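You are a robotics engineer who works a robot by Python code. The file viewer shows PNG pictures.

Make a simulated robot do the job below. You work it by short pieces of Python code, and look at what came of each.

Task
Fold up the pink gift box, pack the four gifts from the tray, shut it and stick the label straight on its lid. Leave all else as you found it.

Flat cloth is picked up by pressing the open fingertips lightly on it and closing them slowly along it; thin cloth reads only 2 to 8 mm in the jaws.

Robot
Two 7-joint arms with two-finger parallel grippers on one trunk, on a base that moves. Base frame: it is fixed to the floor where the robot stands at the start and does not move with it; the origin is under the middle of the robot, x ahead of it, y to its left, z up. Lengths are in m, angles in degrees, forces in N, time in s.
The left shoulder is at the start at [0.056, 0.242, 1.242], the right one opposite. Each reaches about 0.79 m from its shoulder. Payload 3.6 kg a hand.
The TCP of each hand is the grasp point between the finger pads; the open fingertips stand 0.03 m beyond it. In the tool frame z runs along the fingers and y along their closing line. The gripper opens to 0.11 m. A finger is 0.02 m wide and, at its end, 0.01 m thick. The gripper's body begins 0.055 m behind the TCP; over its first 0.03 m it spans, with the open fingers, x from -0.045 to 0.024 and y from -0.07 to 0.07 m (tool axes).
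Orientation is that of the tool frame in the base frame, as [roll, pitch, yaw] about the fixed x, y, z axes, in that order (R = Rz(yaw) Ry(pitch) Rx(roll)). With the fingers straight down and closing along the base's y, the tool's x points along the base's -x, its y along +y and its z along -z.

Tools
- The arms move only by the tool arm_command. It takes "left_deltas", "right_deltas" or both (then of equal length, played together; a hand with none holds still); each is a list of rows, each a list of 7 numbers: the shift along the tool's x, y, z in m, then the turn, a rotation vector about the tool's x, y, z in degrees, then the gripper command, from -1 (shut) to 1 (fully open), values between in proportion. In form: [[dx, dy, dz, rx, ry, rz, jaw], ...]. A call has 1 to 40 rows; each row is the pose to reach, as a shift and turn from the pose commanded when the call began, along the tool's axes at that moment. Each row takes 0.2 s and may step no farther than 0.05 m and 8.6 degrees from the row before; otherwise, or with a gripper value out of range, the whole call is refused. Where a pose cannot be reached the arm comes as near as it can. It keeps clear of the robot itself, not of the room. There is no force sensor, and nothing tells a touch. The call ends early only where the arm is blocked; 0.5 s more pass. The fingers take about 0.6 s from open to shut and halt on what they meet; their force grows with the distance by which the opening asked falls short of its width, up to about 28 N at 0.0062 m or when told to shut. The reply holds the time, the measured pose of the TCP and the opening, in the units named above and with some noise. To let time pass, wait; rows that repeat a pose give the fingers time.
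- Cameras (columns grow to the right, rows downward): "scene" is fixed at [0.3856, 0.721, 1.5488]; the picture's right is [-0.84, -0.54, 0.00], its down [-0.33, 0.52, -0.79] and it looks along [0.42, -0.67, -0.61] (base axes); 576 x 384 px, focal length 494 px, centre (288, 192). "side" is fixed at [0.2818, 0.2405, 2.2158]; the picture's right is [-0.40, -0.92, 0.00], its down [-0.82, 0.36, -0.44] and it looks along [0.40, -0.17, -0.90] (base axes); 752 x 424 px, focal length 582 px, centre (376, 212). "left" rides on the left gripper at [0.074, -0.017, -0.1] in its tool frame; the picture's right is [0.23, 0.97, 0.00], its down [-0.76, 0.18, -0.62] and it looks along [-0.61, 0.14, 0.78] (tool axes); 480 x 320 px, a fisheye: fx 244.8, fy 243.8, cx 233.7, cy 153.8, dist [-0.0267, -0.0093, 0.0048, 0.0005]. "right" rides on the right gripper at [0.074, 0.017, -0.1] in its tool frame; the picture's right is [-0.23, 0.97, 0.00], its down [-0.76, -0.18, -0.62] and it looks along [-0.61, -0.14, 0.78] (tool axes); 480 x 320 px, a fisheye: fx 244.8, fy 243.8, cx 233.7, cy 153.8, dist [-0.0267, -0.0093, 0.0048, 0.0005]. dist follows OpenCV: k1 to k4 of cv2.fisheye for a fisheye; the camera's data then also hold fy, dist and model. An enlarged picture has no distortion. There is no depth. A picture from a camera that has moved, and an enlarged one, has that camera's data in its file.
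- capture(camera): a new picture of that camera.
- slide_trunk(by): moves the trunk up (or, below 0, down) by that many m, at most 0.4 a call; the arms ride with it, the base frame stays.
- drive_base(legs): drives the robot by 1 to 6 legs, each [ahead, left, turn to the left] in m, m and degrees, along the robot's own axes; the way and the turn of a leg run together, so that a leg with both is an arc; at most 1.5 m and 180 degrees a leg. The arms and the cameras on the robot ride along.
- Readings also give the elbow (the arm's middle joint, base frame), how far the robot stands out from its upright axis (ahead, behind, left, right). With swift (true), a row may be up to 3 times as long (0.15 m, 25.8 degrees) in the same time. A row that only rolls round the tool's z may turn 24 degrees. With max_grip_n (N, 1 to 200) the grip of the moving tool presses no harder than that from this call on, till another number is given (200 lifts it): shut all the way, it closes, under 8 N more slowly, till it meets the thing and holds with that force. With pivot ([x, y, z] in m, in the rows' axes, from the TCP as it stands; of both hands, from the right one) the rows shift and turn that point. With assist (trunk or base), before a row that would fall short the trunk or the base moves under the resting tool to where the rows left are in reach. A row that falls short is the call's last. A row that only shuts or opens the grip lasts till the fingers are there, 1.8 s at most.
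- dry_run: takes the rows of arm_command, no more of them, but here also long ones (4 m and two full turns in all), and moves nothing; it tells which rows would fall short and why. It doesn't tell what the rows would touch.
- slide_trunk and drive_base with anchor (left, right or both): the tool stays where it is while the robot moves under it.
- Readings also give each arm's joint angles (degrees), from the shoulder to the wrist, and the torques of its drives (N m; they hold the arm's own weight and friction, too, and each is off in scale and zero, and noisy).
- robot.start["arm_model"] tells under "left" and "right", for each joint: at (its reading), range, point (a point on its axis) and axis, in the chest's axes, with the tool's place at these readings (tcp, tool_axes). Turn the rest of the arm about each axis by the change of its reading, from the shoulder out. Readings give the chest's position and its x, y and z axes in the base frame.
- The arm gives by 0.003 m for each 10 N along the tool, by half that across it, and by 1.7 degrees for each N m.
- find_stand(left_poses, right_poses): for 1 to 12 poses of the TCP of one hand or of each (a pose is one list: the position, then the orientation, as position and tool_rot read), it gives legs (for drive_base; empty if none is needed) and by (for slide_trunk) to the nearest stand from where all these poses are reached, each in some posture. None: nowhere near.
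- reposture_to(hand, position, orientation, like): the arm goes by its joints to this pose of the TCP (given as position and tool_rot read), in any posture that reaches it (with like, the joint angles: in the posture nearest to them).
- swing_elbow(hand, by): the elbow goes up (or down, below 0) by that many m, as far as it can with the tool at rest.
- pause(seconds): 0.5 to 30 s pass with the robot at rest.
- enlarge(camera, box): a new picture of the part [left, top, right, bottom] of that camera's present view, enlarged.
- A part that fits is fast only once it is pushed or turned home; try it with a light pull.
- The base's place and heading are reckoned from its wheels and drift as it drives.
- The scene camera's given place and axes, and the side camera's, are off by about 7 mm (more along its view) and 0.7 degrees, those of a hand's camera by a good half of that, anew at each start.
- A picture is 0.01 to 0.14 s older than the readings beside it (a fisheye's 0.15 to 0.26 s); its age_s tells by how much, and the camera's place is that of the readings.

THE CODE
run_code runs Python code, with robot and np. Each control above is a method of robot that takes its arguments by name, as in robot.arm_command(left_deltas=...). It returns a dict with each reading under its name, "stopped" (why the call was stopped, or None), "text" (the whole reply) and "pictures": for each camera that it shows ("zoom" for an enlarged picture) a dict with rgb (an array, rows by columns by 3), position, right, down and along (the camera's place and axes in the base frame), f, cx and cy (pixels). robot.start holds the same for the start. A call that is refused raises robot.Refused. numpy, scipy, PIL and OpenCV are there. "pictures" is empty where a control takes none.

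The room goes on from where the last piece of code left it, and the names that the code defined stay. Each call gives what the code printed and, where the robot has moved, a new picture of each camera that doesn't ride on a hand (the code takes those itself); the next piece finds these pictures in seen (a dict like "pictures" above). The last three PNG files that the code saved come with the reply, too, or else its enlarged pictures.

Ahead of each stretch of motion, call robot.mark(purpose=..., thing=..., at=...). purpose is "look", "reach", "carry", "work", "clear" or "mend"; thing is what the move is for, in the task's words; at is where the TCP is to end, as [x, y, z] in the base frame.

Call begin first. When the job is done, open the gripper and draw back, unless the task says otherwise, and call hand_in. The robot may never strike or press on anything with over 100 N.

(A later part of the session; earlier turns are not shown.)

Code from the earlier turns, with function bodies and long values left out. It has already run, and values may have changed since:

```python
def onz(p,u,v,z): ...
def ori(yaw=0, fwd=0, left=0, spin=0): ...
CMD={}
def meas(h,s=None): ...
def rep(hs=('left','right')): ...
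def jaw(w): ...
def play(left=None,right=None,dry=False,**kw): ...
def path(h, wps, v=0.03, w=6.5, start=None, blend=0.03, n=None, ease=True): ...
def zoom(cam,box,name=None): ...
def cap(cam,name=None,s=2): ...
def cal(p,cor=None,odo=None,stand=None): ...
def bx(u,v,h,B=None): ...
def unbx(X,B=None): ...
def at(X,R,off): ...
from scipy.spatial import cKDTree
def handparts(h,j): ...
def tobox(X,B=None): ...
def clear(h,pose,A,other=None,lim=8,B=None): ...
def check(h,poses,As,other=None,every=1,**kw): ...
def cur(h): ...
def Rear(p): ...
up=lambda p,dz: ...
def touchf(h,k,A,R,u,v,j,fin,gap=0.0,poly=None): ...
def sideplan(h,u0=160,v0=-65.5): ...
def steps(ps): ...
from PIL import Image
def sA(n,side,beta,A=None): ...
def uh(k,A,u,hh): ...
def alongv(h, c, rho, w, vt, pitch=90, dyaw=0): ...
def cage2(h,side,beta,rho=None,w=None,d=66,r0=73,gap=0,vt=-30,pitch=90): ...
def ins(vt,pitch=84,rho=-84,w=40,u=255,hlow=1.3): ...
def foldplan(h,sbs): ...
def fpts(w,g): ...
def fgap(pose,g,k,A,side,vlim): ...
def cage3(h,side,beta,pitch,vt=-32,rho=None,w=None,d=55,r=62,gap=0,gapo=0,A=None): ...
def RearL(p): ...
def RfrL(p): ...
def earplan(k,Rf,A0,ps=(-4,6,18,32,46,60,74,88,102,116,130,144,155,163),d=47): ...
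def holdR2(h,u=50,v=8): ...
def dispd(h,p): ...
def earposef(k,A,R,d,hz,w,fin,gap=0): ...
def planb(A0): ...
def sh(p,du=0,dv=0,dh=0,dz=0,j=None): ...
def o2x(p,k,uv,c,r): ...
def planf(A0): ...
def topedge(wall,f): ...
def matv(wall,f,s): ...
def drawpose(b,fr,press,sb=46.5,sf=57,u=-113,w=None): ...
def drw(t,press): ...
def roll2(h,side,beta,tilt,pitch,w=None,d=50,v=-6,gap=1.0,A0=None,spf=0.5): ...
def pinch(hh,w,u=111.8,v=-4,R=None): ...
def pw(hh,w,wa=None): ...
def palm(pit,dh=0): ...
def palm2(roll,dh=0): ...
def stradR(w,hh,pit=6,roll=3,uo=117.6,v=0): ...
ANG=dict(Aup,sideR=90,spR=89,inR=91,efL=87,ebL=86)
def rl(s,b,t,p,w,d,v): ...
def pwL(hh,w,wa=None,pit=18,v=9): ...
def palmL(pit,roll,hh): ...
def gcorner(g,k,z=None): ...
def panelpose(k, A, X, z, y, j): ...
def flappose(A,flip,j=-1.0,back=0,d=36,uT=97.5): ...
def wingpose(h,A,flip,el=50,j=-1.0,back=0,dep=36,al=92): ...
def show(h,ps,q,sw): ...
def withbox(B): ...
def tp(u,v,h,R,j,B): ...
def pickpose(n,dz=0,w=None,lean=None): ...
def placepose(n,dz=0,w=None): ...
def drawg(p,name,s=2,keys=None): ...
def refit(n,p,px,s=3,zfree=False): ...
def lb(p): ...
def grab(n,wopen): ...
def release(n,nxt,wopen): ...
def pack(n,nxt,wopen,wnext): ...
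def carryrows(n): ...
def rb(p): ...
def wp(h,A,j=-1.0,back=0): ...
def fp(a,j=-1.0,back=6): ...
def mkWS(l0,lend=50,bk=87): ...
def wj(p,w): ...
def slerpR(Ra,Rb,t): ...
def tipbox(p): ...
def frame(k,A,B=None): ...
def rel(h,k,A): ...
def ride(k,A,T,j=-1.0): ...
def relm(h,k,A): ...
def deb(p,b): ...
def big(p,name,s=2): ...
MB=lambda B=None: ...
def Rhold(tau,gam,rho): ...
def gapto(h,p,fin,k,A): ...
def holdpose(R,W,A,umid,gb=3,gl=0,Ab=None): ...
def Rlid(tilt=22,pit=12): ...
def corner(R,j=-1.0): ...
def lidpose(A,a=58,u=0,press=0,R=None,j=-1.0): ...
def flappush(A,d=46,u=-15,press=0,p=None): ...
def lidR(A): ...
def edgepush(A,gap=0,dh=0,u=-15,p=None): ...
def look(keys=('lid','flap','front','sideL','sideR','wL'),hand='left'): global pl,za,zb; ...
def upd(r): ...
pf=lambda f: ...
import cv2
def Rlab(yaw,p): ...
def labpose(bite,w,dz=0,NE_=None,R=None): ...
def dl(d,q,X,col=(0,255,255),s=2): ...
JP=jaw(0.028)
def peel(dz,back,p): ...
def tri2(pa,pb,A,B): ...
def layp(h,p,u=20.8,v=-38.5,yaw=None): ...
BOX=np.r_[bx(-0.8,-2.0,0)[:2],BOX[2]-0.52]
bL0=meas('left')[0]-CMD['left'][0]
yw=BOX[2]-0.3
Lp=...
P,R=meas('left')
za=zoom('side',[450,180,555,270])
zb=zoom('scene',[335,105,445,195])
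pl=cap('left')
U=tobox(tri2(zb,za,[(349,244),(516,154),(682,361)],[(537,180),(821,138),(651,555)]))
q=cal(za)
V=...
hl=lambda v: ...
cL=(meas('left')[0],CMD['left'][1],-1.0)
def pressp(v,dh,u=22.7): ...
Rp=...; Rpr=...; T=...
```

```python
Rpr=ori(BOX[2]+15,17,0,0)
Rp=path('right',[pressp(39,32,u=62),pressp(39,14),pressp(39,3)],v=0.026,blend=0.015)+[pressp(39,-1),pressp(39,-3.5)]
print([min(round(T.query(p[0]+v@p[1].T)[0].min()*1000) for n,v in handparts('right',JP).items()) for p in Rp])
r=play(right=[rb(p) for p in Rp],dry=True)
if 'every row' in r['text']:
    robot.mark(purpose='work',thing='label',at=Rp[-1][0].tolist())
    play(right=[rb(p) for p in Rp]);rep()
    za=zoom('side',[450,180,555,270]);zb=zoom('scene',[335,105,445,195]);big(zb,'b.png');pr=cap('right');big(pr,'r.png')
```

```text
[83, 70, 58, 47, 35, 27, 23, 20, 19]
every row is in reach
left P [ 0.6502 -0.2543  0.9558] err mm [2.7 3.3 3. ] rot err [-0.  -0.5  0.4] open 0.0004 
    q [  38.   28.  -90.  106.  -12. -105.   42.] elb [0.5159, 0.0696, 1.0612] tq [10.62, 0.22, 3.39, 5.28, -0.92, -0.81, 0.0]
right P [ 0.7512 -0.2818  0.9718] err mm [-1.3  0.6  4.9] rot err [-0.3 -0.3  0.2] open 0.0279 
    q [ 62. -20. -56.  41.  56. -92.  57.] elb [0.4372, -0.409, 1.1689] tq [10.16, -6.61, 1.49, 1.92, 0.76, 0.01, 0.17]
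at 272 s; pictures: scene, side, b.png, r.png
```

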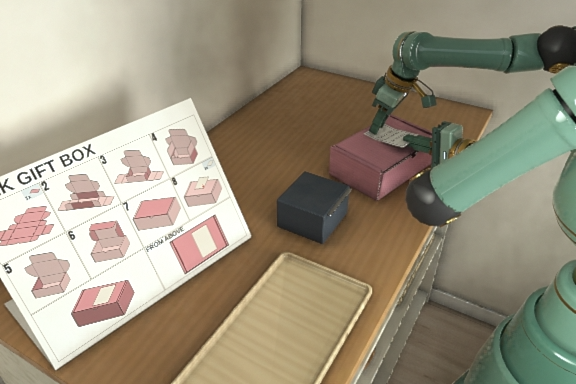

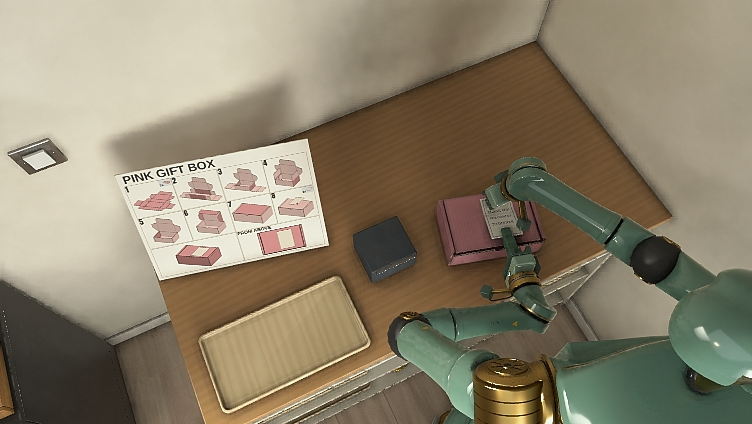

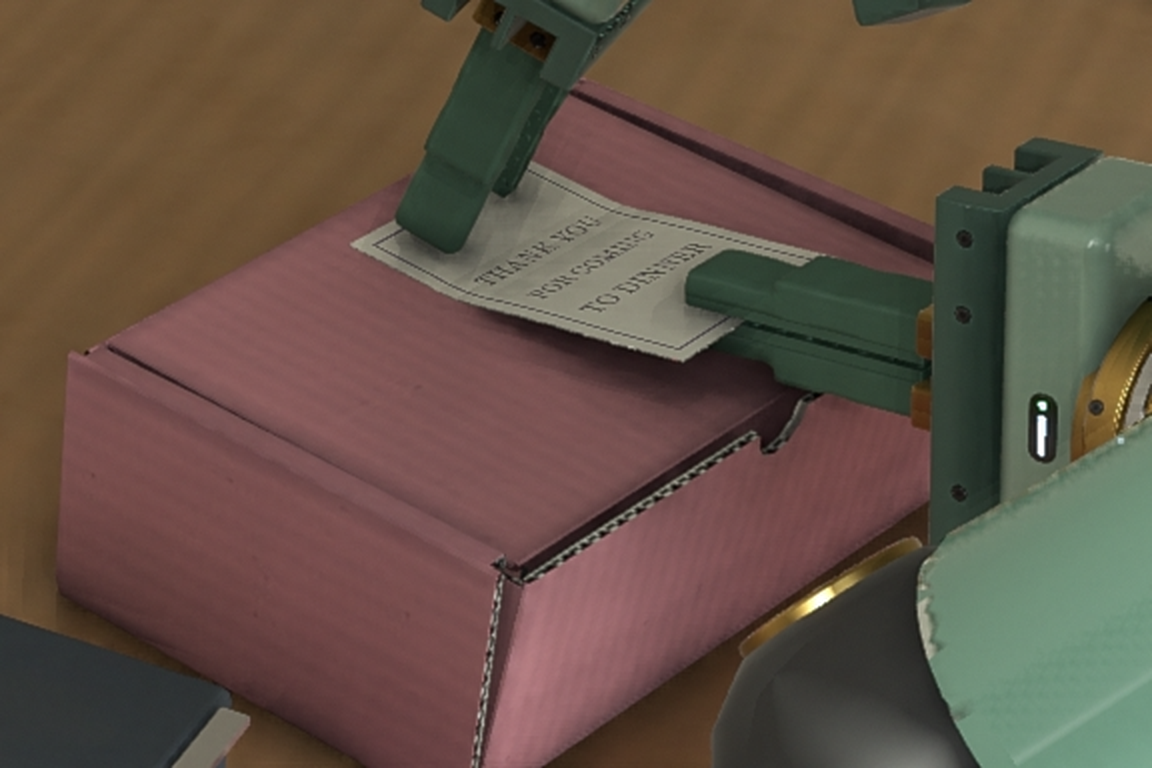

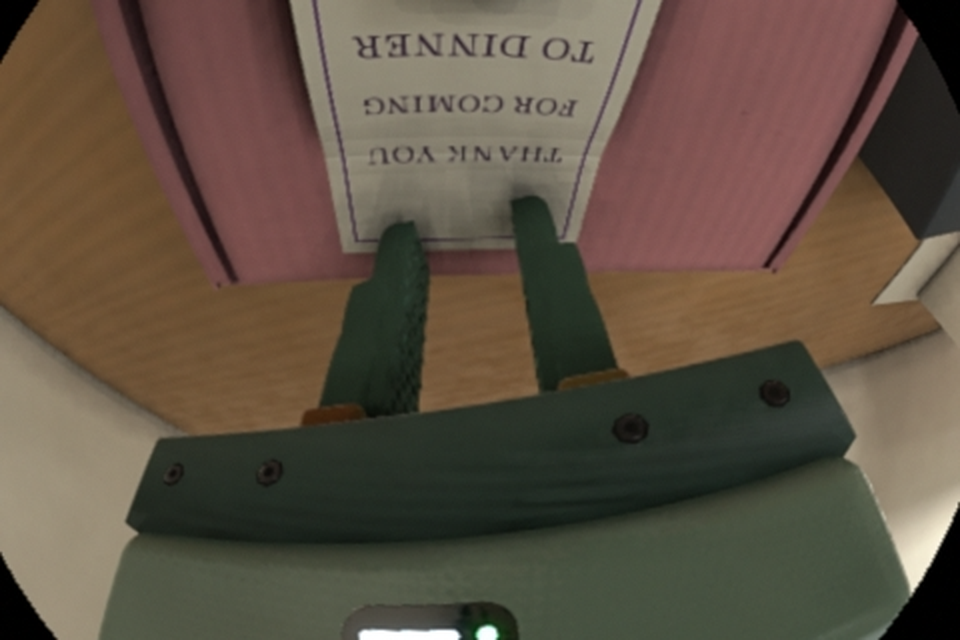

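```python
c=cur('left');j9=jaw(0.010)
w0=sh(c,dh=5,dz=-1,j=j9);w1=sh(c,dh=3,dz=-30,j=j9);w2=sh(c,dh=6,dz=-52,du=-22,j=jaw(0.02))
Rend=Rlab(-8,8);w3=(at([0.635,-0.075,0.995],Rend,[0,0,0.03]),Rend,jaw(0.06))
Lp=path('left',[w0],n=2,ease=False)+path('left',[w1],start=w0,n=3,ease=False)+path('left',[w2,w3],start=w1,v=0.028,blend=0.015)
bL0=meas('left')[0]-c[0]
check('left',[(p[0]+bL0,p[1],p[2]) for p in Lp],dict(ANG,lid=89.5),other=(meas('right')[0],CMD['right'][1],JP),lim=8)
r=play(left=Lp,dry=True)
if 'every row' in r['text']:
    robot.mark(purpose='clear',thing='label',at=Lp[-1][0].tolist())
    play(left=Lp);rep()
    zb=zoom('scene',[325,105,445,205]);big(zb,'b.png');pr=cap('right');big(pr,'r.png')
```

```text
l 0 {'f-/front': 4.9, 'f-/lid': 2.9, 'f-/flap': 7.1, 'body/other': 20.9}
l 1 {'f-/front': 5.0, 'f-/lid': 3.1, 'f-/flap': 7.3, 'body/other': 19.6}
l 2 {'f-/front': 5.1, 'f-/lid': 4.5}
l 3 {'f-/front': 7.6, 'f-/lid': 5.9}
l 4 {'f-/front': 6.9, 'f-/lid': 7.4}
l 5 {'f-/front': 6.6}
every row is in reach
left P [ 0.6047 -0.0692  1.0037] err mm [-0.9  1.7  4.5] rot err [ 0.1 -0.1  0.2] open 0.0603 
    q [  25.   59.  -89.  133.  -20. -115.   53.] elb [0.4703, 0.2212, 1.1309] tq [5.55, 5.24, 1.67, 5.51, -0.88, -0.87, -0.01]
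right P [ 0.7509 -0.2815  0.9717] err mm [-1.6  0.9  4.8] rot err [-0.4 -0.3  0.1] open 0.028 
    q [ 62. -20. -57.  41.  56. -92.  58.] elb [0.4361, -0.4105, 1.1658] tq [11.71, -6.46, 2.06, 2.17, 0.51, 0.01, 0.09]
at 276 s; pictures: scene, side, b.png, r.png
```

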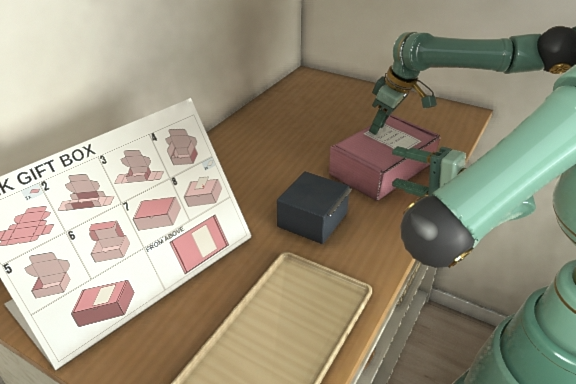

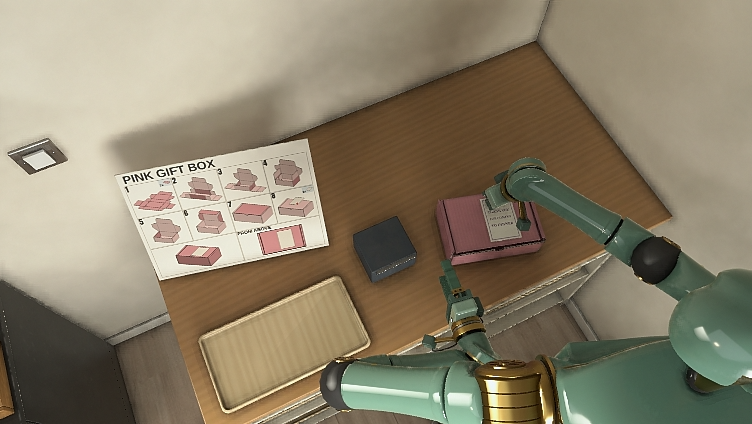

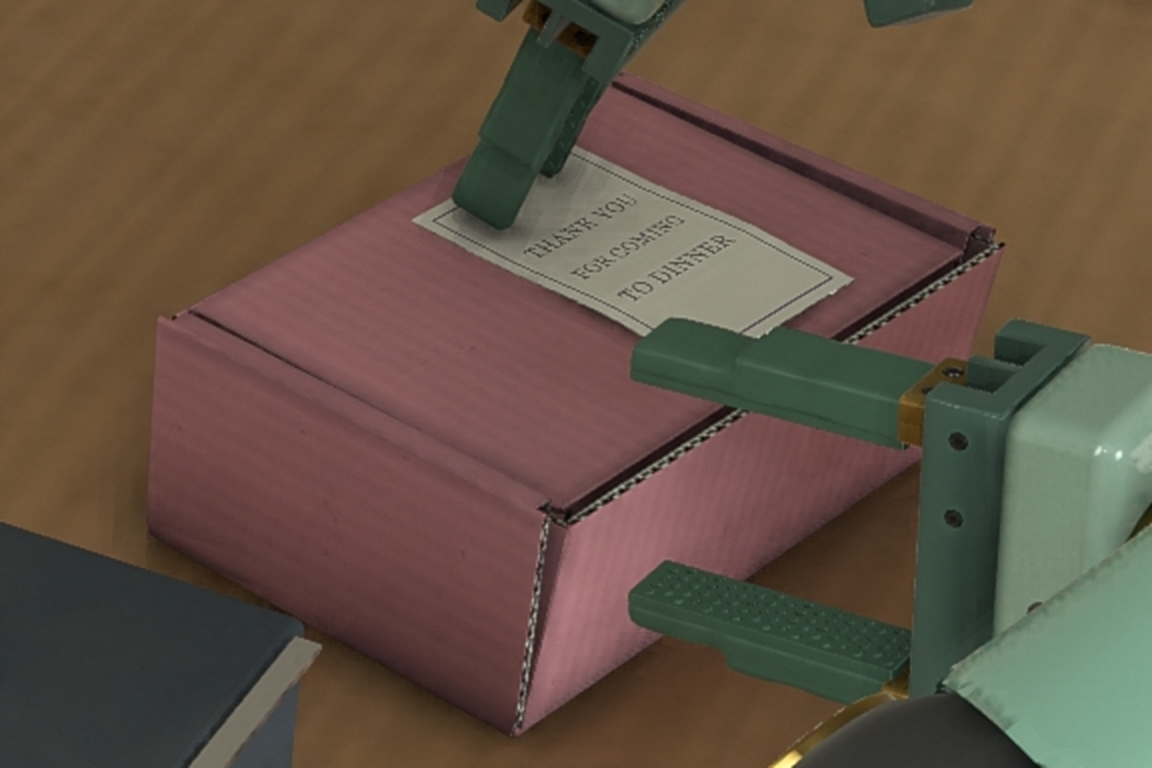

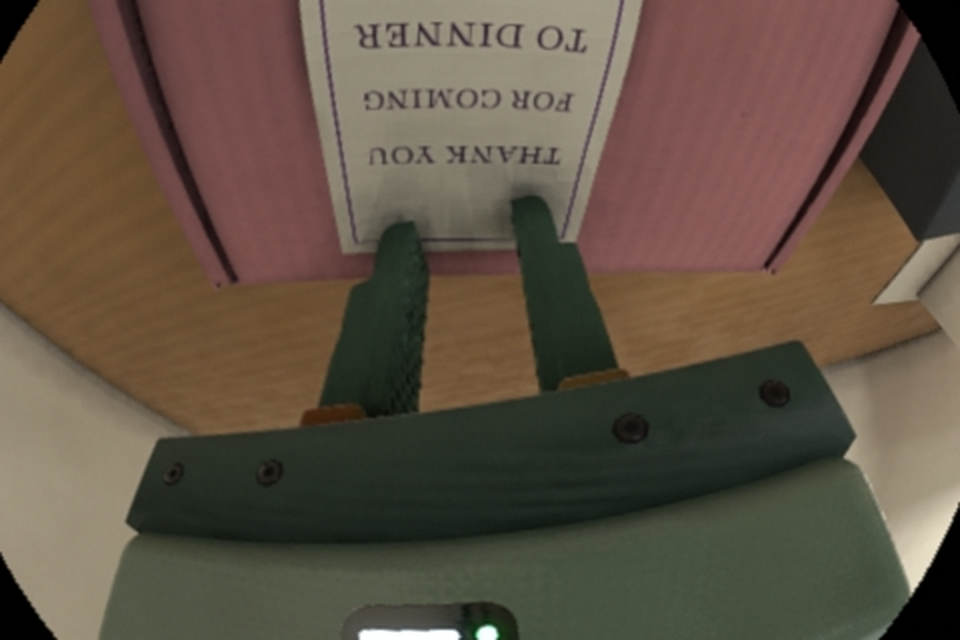

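```python
seq=[(39,4),(28,9),(8,8),(0,3),(0,-1),(0,-3),(0,-3.2),(0,4),(-11,9),(-31,8),(-39,3),(-39,-1),(-39,-3),(-39,-3.2)]
Rp=[rb(pressp(v,dh)) for v,dh in seq]
robot.mark(purpose='work',thing='label',at=Rp[-1][0].tolist())
play(right=Rp[:7]);rep(('right',))
play(right=Rp[7:]);rep(('right',))
zb=zoom('scene',[325,105,445,205]);big(zb,'b.png');pr=cap('right');big(pr,'r.png')
```

```text
right P [ 0.7122 -0.2723  0.9708] err mm [-2.5  0.5  4.6] rot err [-0.3 -0.3  0.1] open 0.0276 
    q [  55.  -15.  -57.   59.   57. -103.   68.] elb [0.414, -0.4338, 1.1303] tq [12.65, -5.42, 2.25, 1.99, 0.19, 0.03, 0.03]
right P [ 0.676  -0.2624  0.9694] err mm [-0.9  0.8  4.1] rot err [-0.3 -0.4 -0. ] open 0.0278 
    q [  50.  -11.  -60.   72.   59. -111.   76.] elb [0.3998, -0.4439, 1.1042] tq [10.61, -5.45, 1.8, 1.34, 0.33, -0.04, 0.1]
at 279 s; pictures: scene, side, b.png, r.png
```

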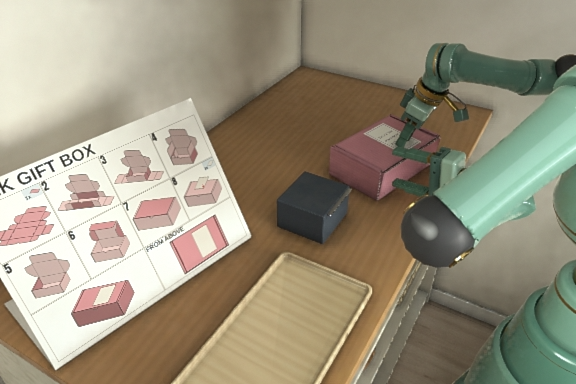

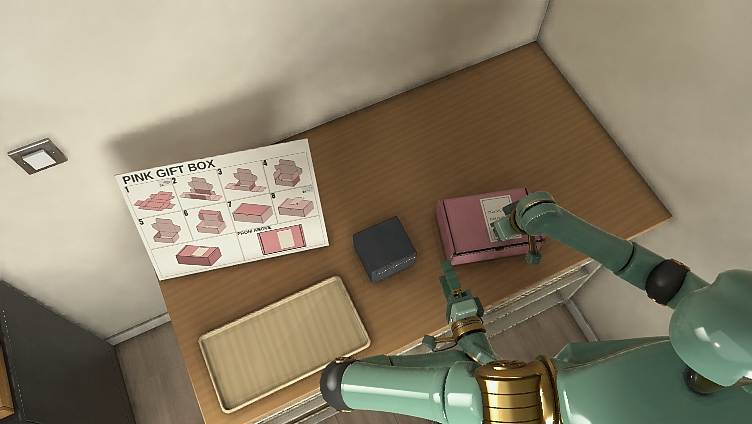

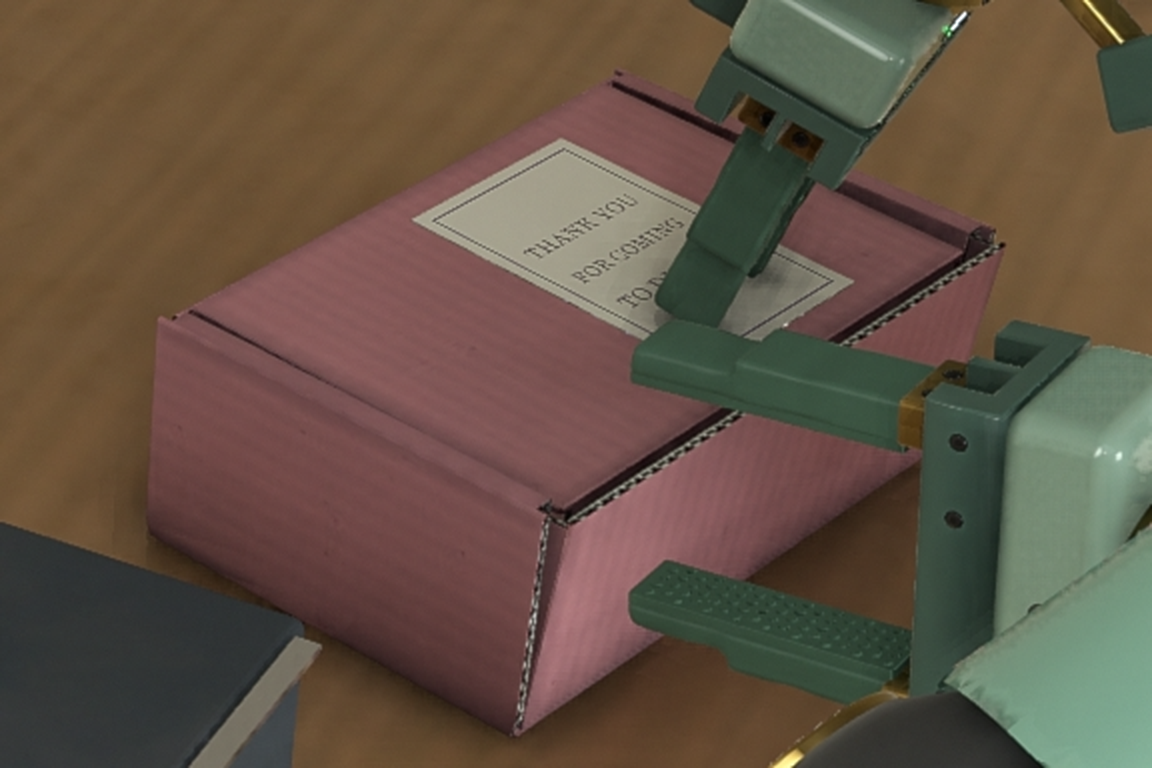

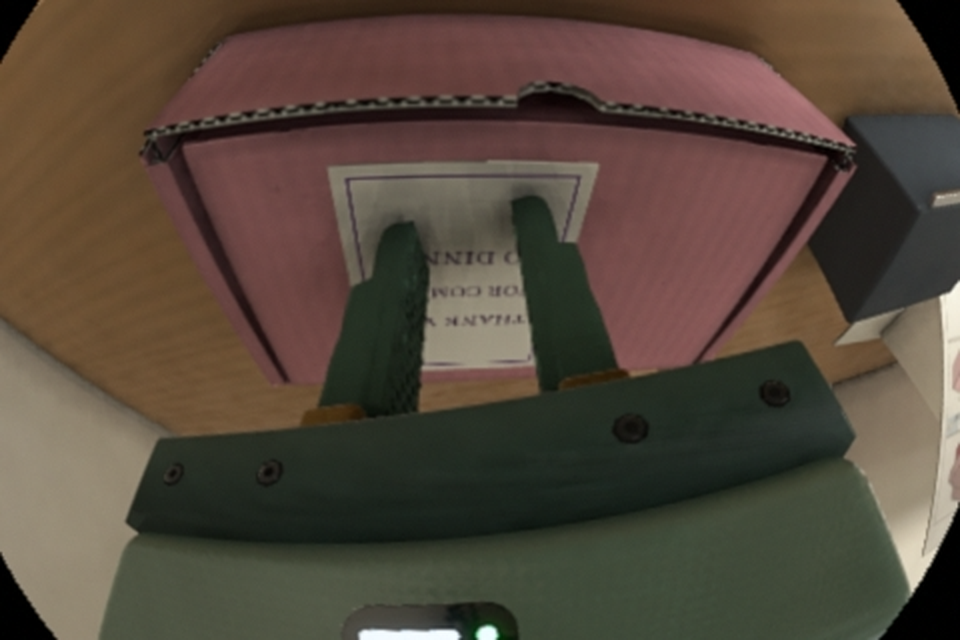

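```python
c=cur('right');Re=ori(BOX[2]+15,30,0,0)
Rp=path('right',[sh(c,dh=30,du=5,j=jaw(0.04)),(at([0.61,-0.42,1.05],Re,[0,0,0.03]),Re,1.0)],v=0.032,blend=0.02)
Rl2=Rlab(-4,8);Lp=path('left',[(at([0.618,-0.005,1.005],Rl2,[0,0,0.03]),Rl2,1.0)],n=6)
r=play(left=Lp,right=Rp,dry=True)
if 'every row' in r['text']:
    robot.mark(purpose='clear',thing='gift box',at=Rp[-1][0].tolist())
    play(left=Lp,right=Rp);rep()
    za=zoom('side',[430,180,555,270]);zb=zoom('scene',[325,105,445,205]);big(za,'a.png');big(zb,'b.png');pr=cap('right');big(pr,'r.png')
```

```text
every row is in reach
left P [ 0.5872 -0.0008  1.0122] err mm [-1.2  2.1  3. ] rot err [ 0.3 -0.3  0.4] open 0.11 
    q [  19.   70.  -90.  137.  -22. -119.   63.] elb [0.4528, 0.2617, 1.1711] tq [3.92, 7.59, 1.38, 5.34, -0.75, -1.05, -0.05]
right P [ 0.5923 -0.4188  1.0755] err mm [-2.7  1.4 -0.5] rot err [0.1 0.  0. ] open 0.1098 
    q [  42.   17.  -45.  121.   77. -134.   87.] elb [0.3225, -0.5807, 1.0776] tq [14.84, -1.46, 4.28, 2.19, -0.19, -0.35, 0.07]
at 281 s; pictures: scene, side, a.png, b.png, r.png
```

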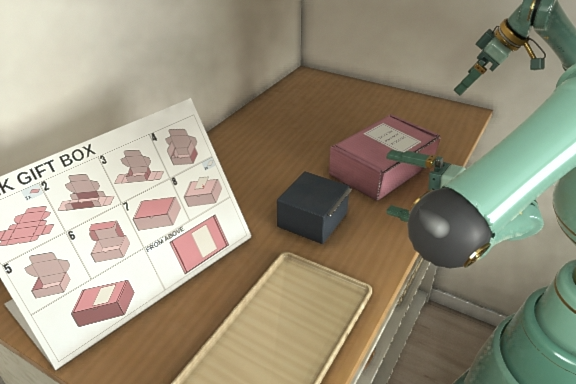

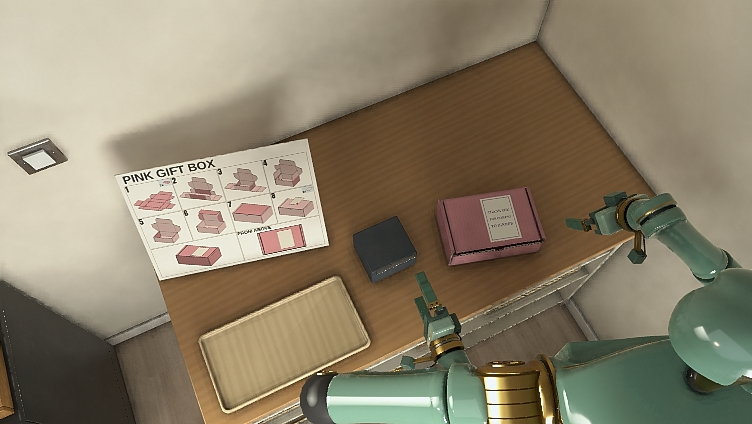

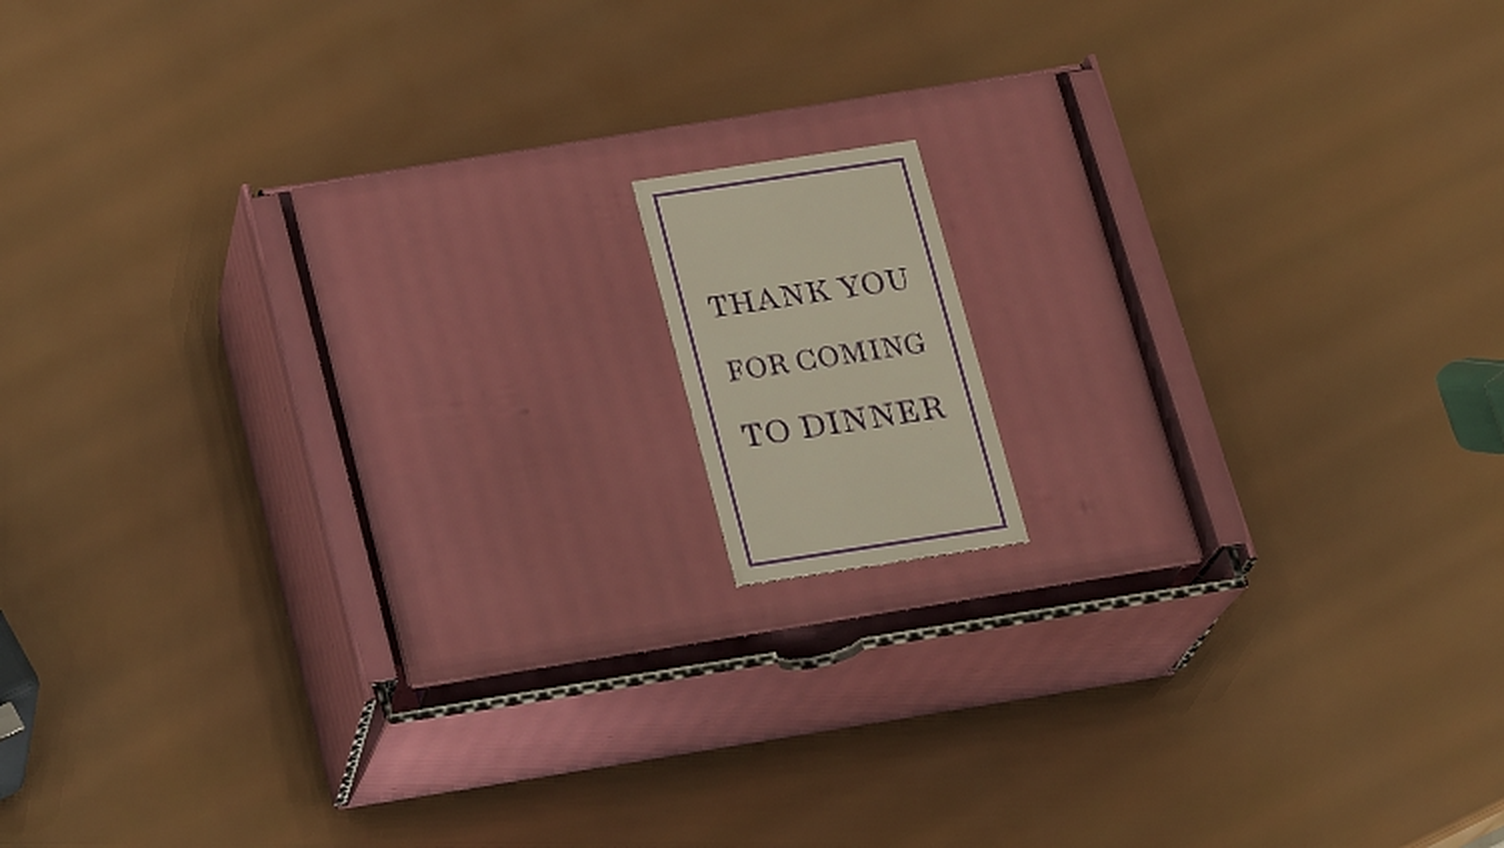

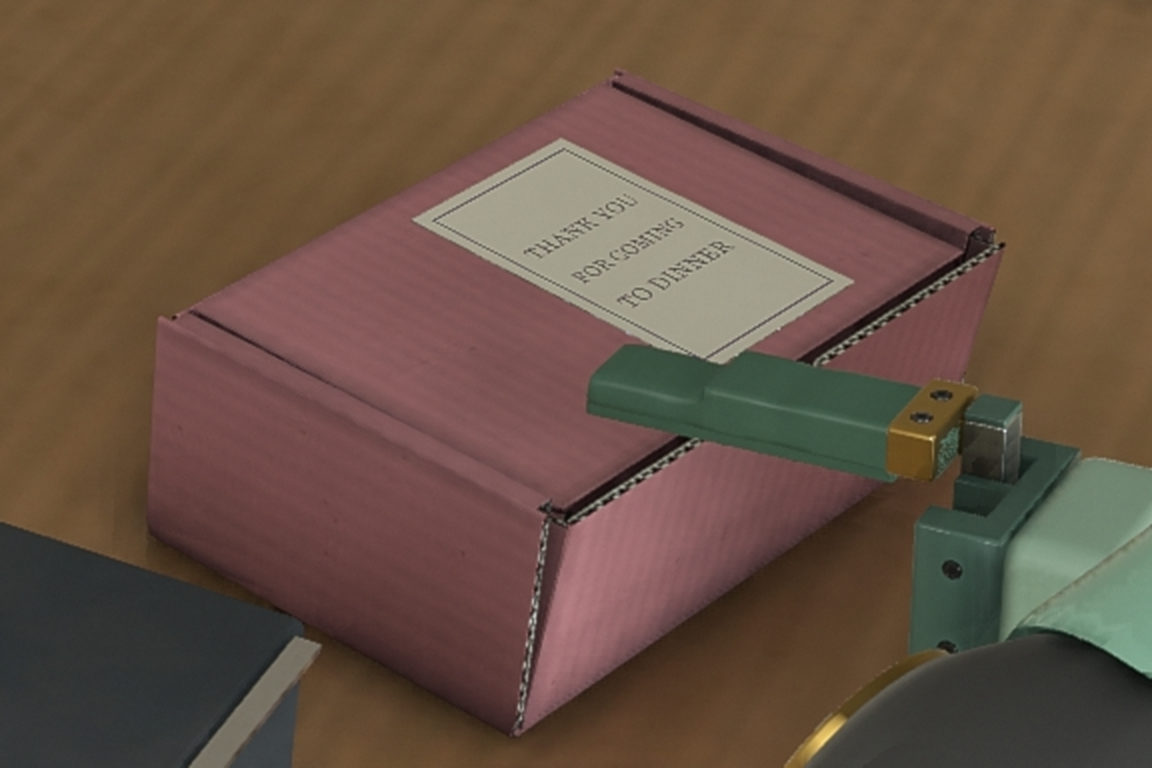

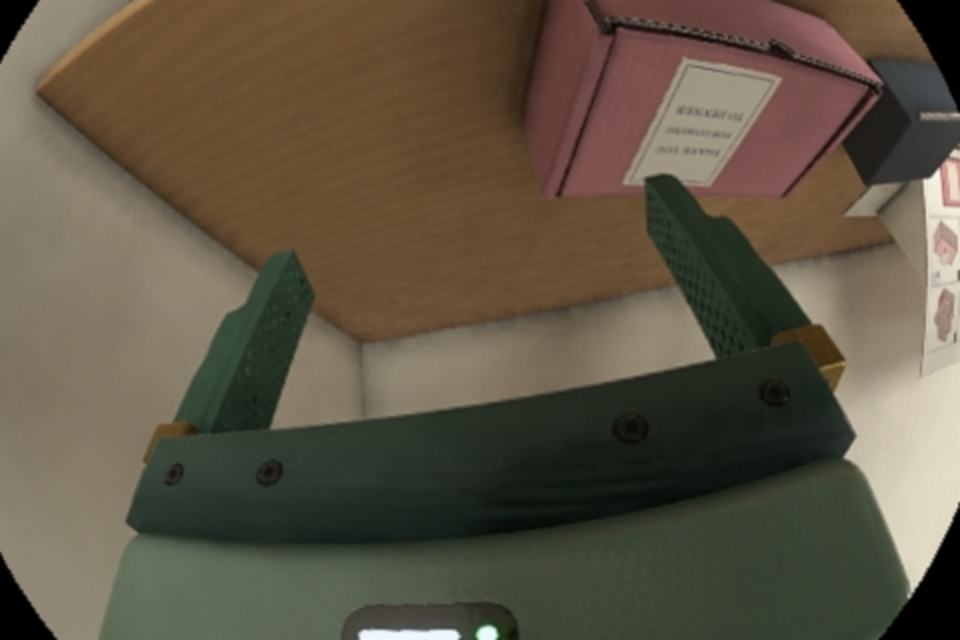

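```python
upd(robot.pause(seconds=3))
zc=zoom('side',[430,180,555,270]);print('change',np.abs(zc['rgb'].astype(int)-za['rgb'].astype(int)).max(2).__gt__(40).mean())
lid=np.float32([(290,192),(1057,72),(1202,562),(410,687)]);lab=np.float32([(632,181),(916,140),(1029,542),(737,586)])
Hm=cv2.getPerspectiveTransform(lid,np.float32([(-102.6,69.5),(102.6,69.5),(102.6,-69.5),(-102.6,-69.5)]));V=cv2.perspectiveTransform(lab[None],Hm)[0]
print(V.round(1),V.mean(0).round(1),'angle',np.degrees(np.arctan2(*(V[:2].mean(0)-V[2:].mean(0)))))
now=cap('side');a0=robot.start['pictures']['side']['rgb']
Image.fromarray(np.vstack([a0,now['rgb']])).save('cmp.png');big(zc,'a.png')
```

```text
change 0.0
[[-14.1  57.6]
 [ 61.5  56.7]
 [ 61.1 -57.1]
 [-14.7 -56.5]] [23.4  0.2] angle 0.25814685
at 284 s; pictures: scene, side, cmp.png, a.png
```

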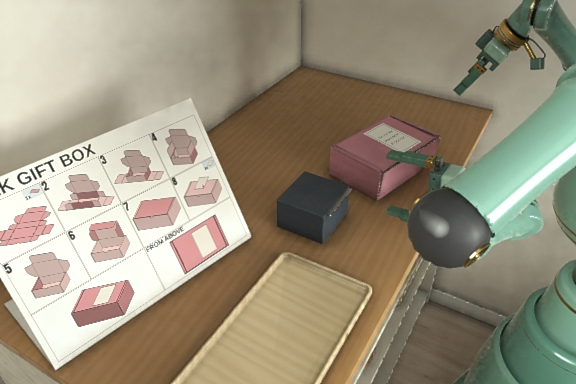

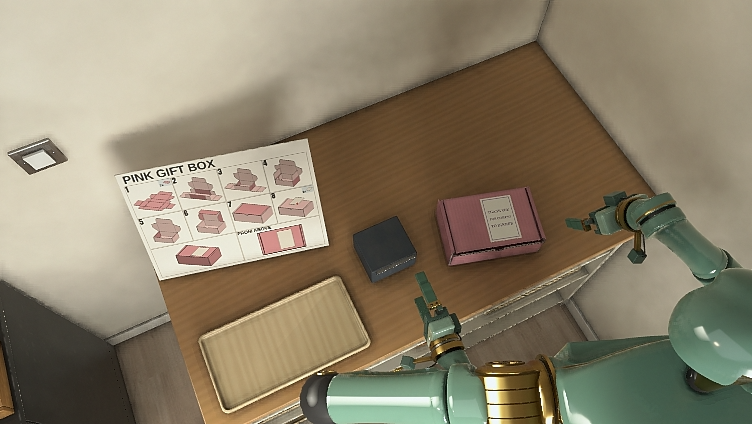

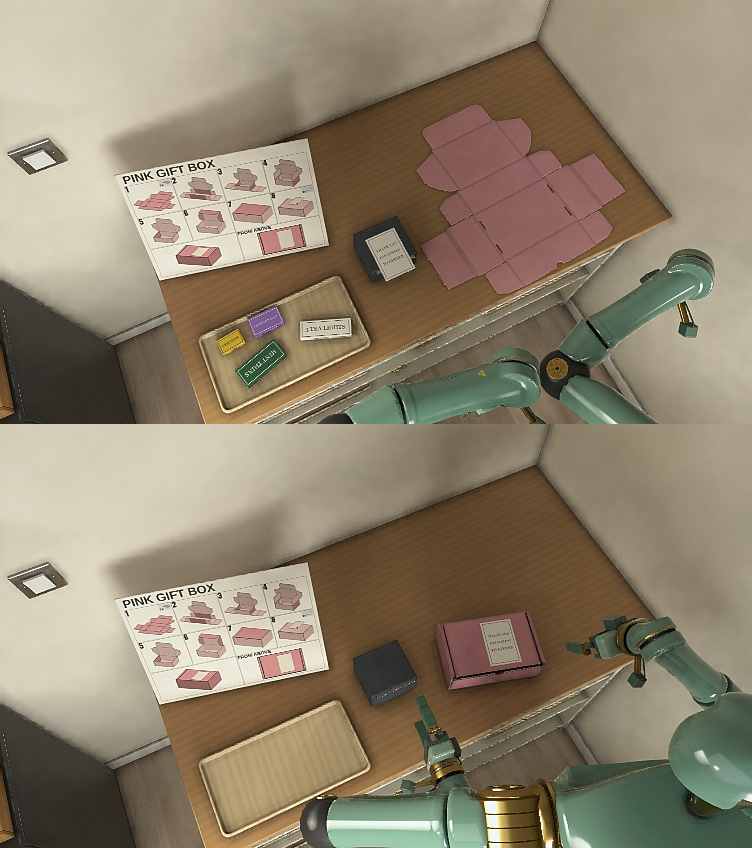

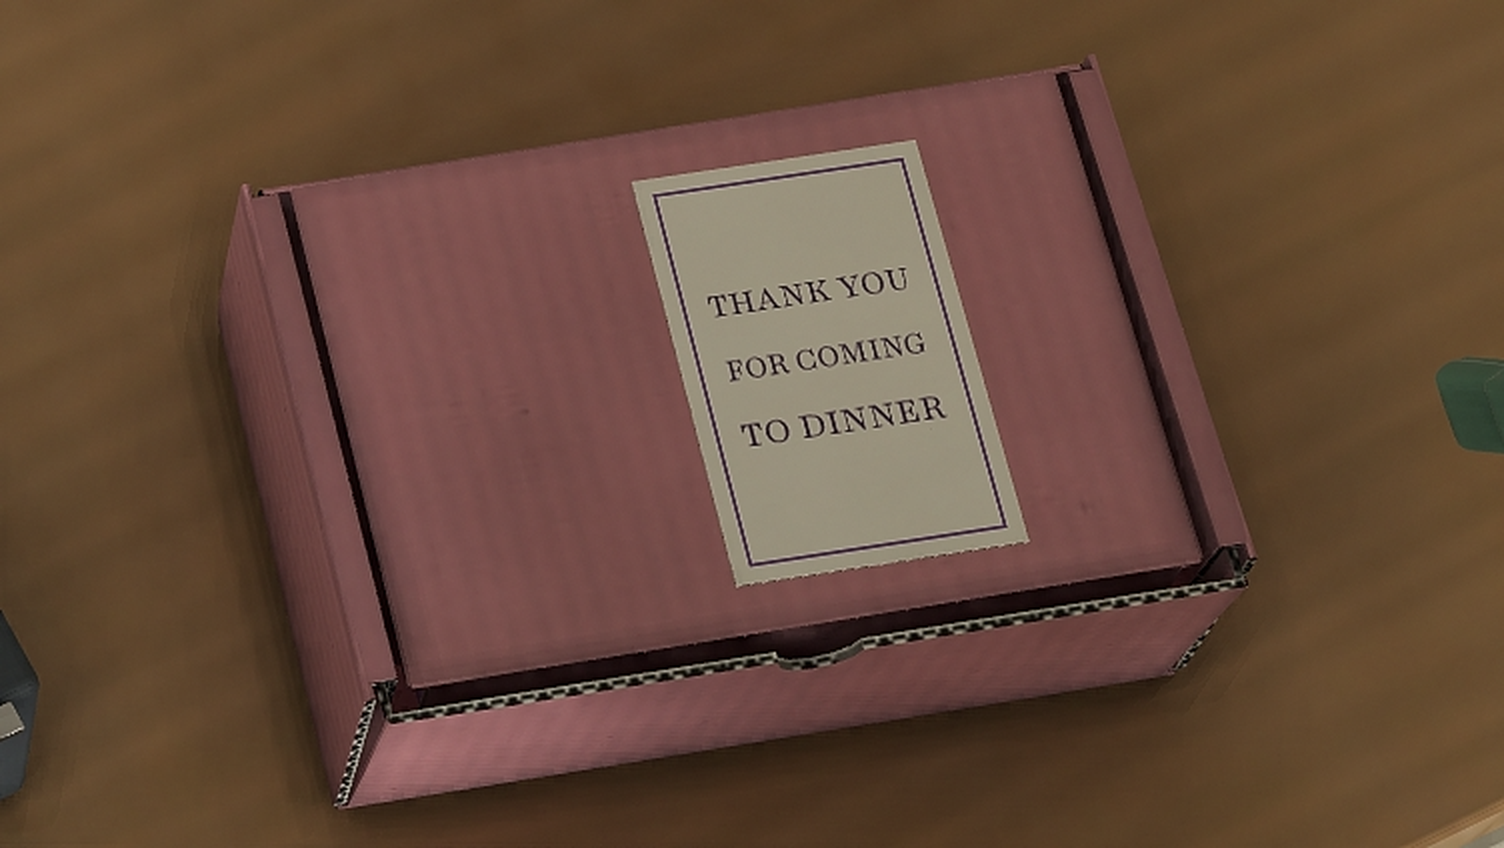

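Request:
hand_in()

```text
Handed in.
```

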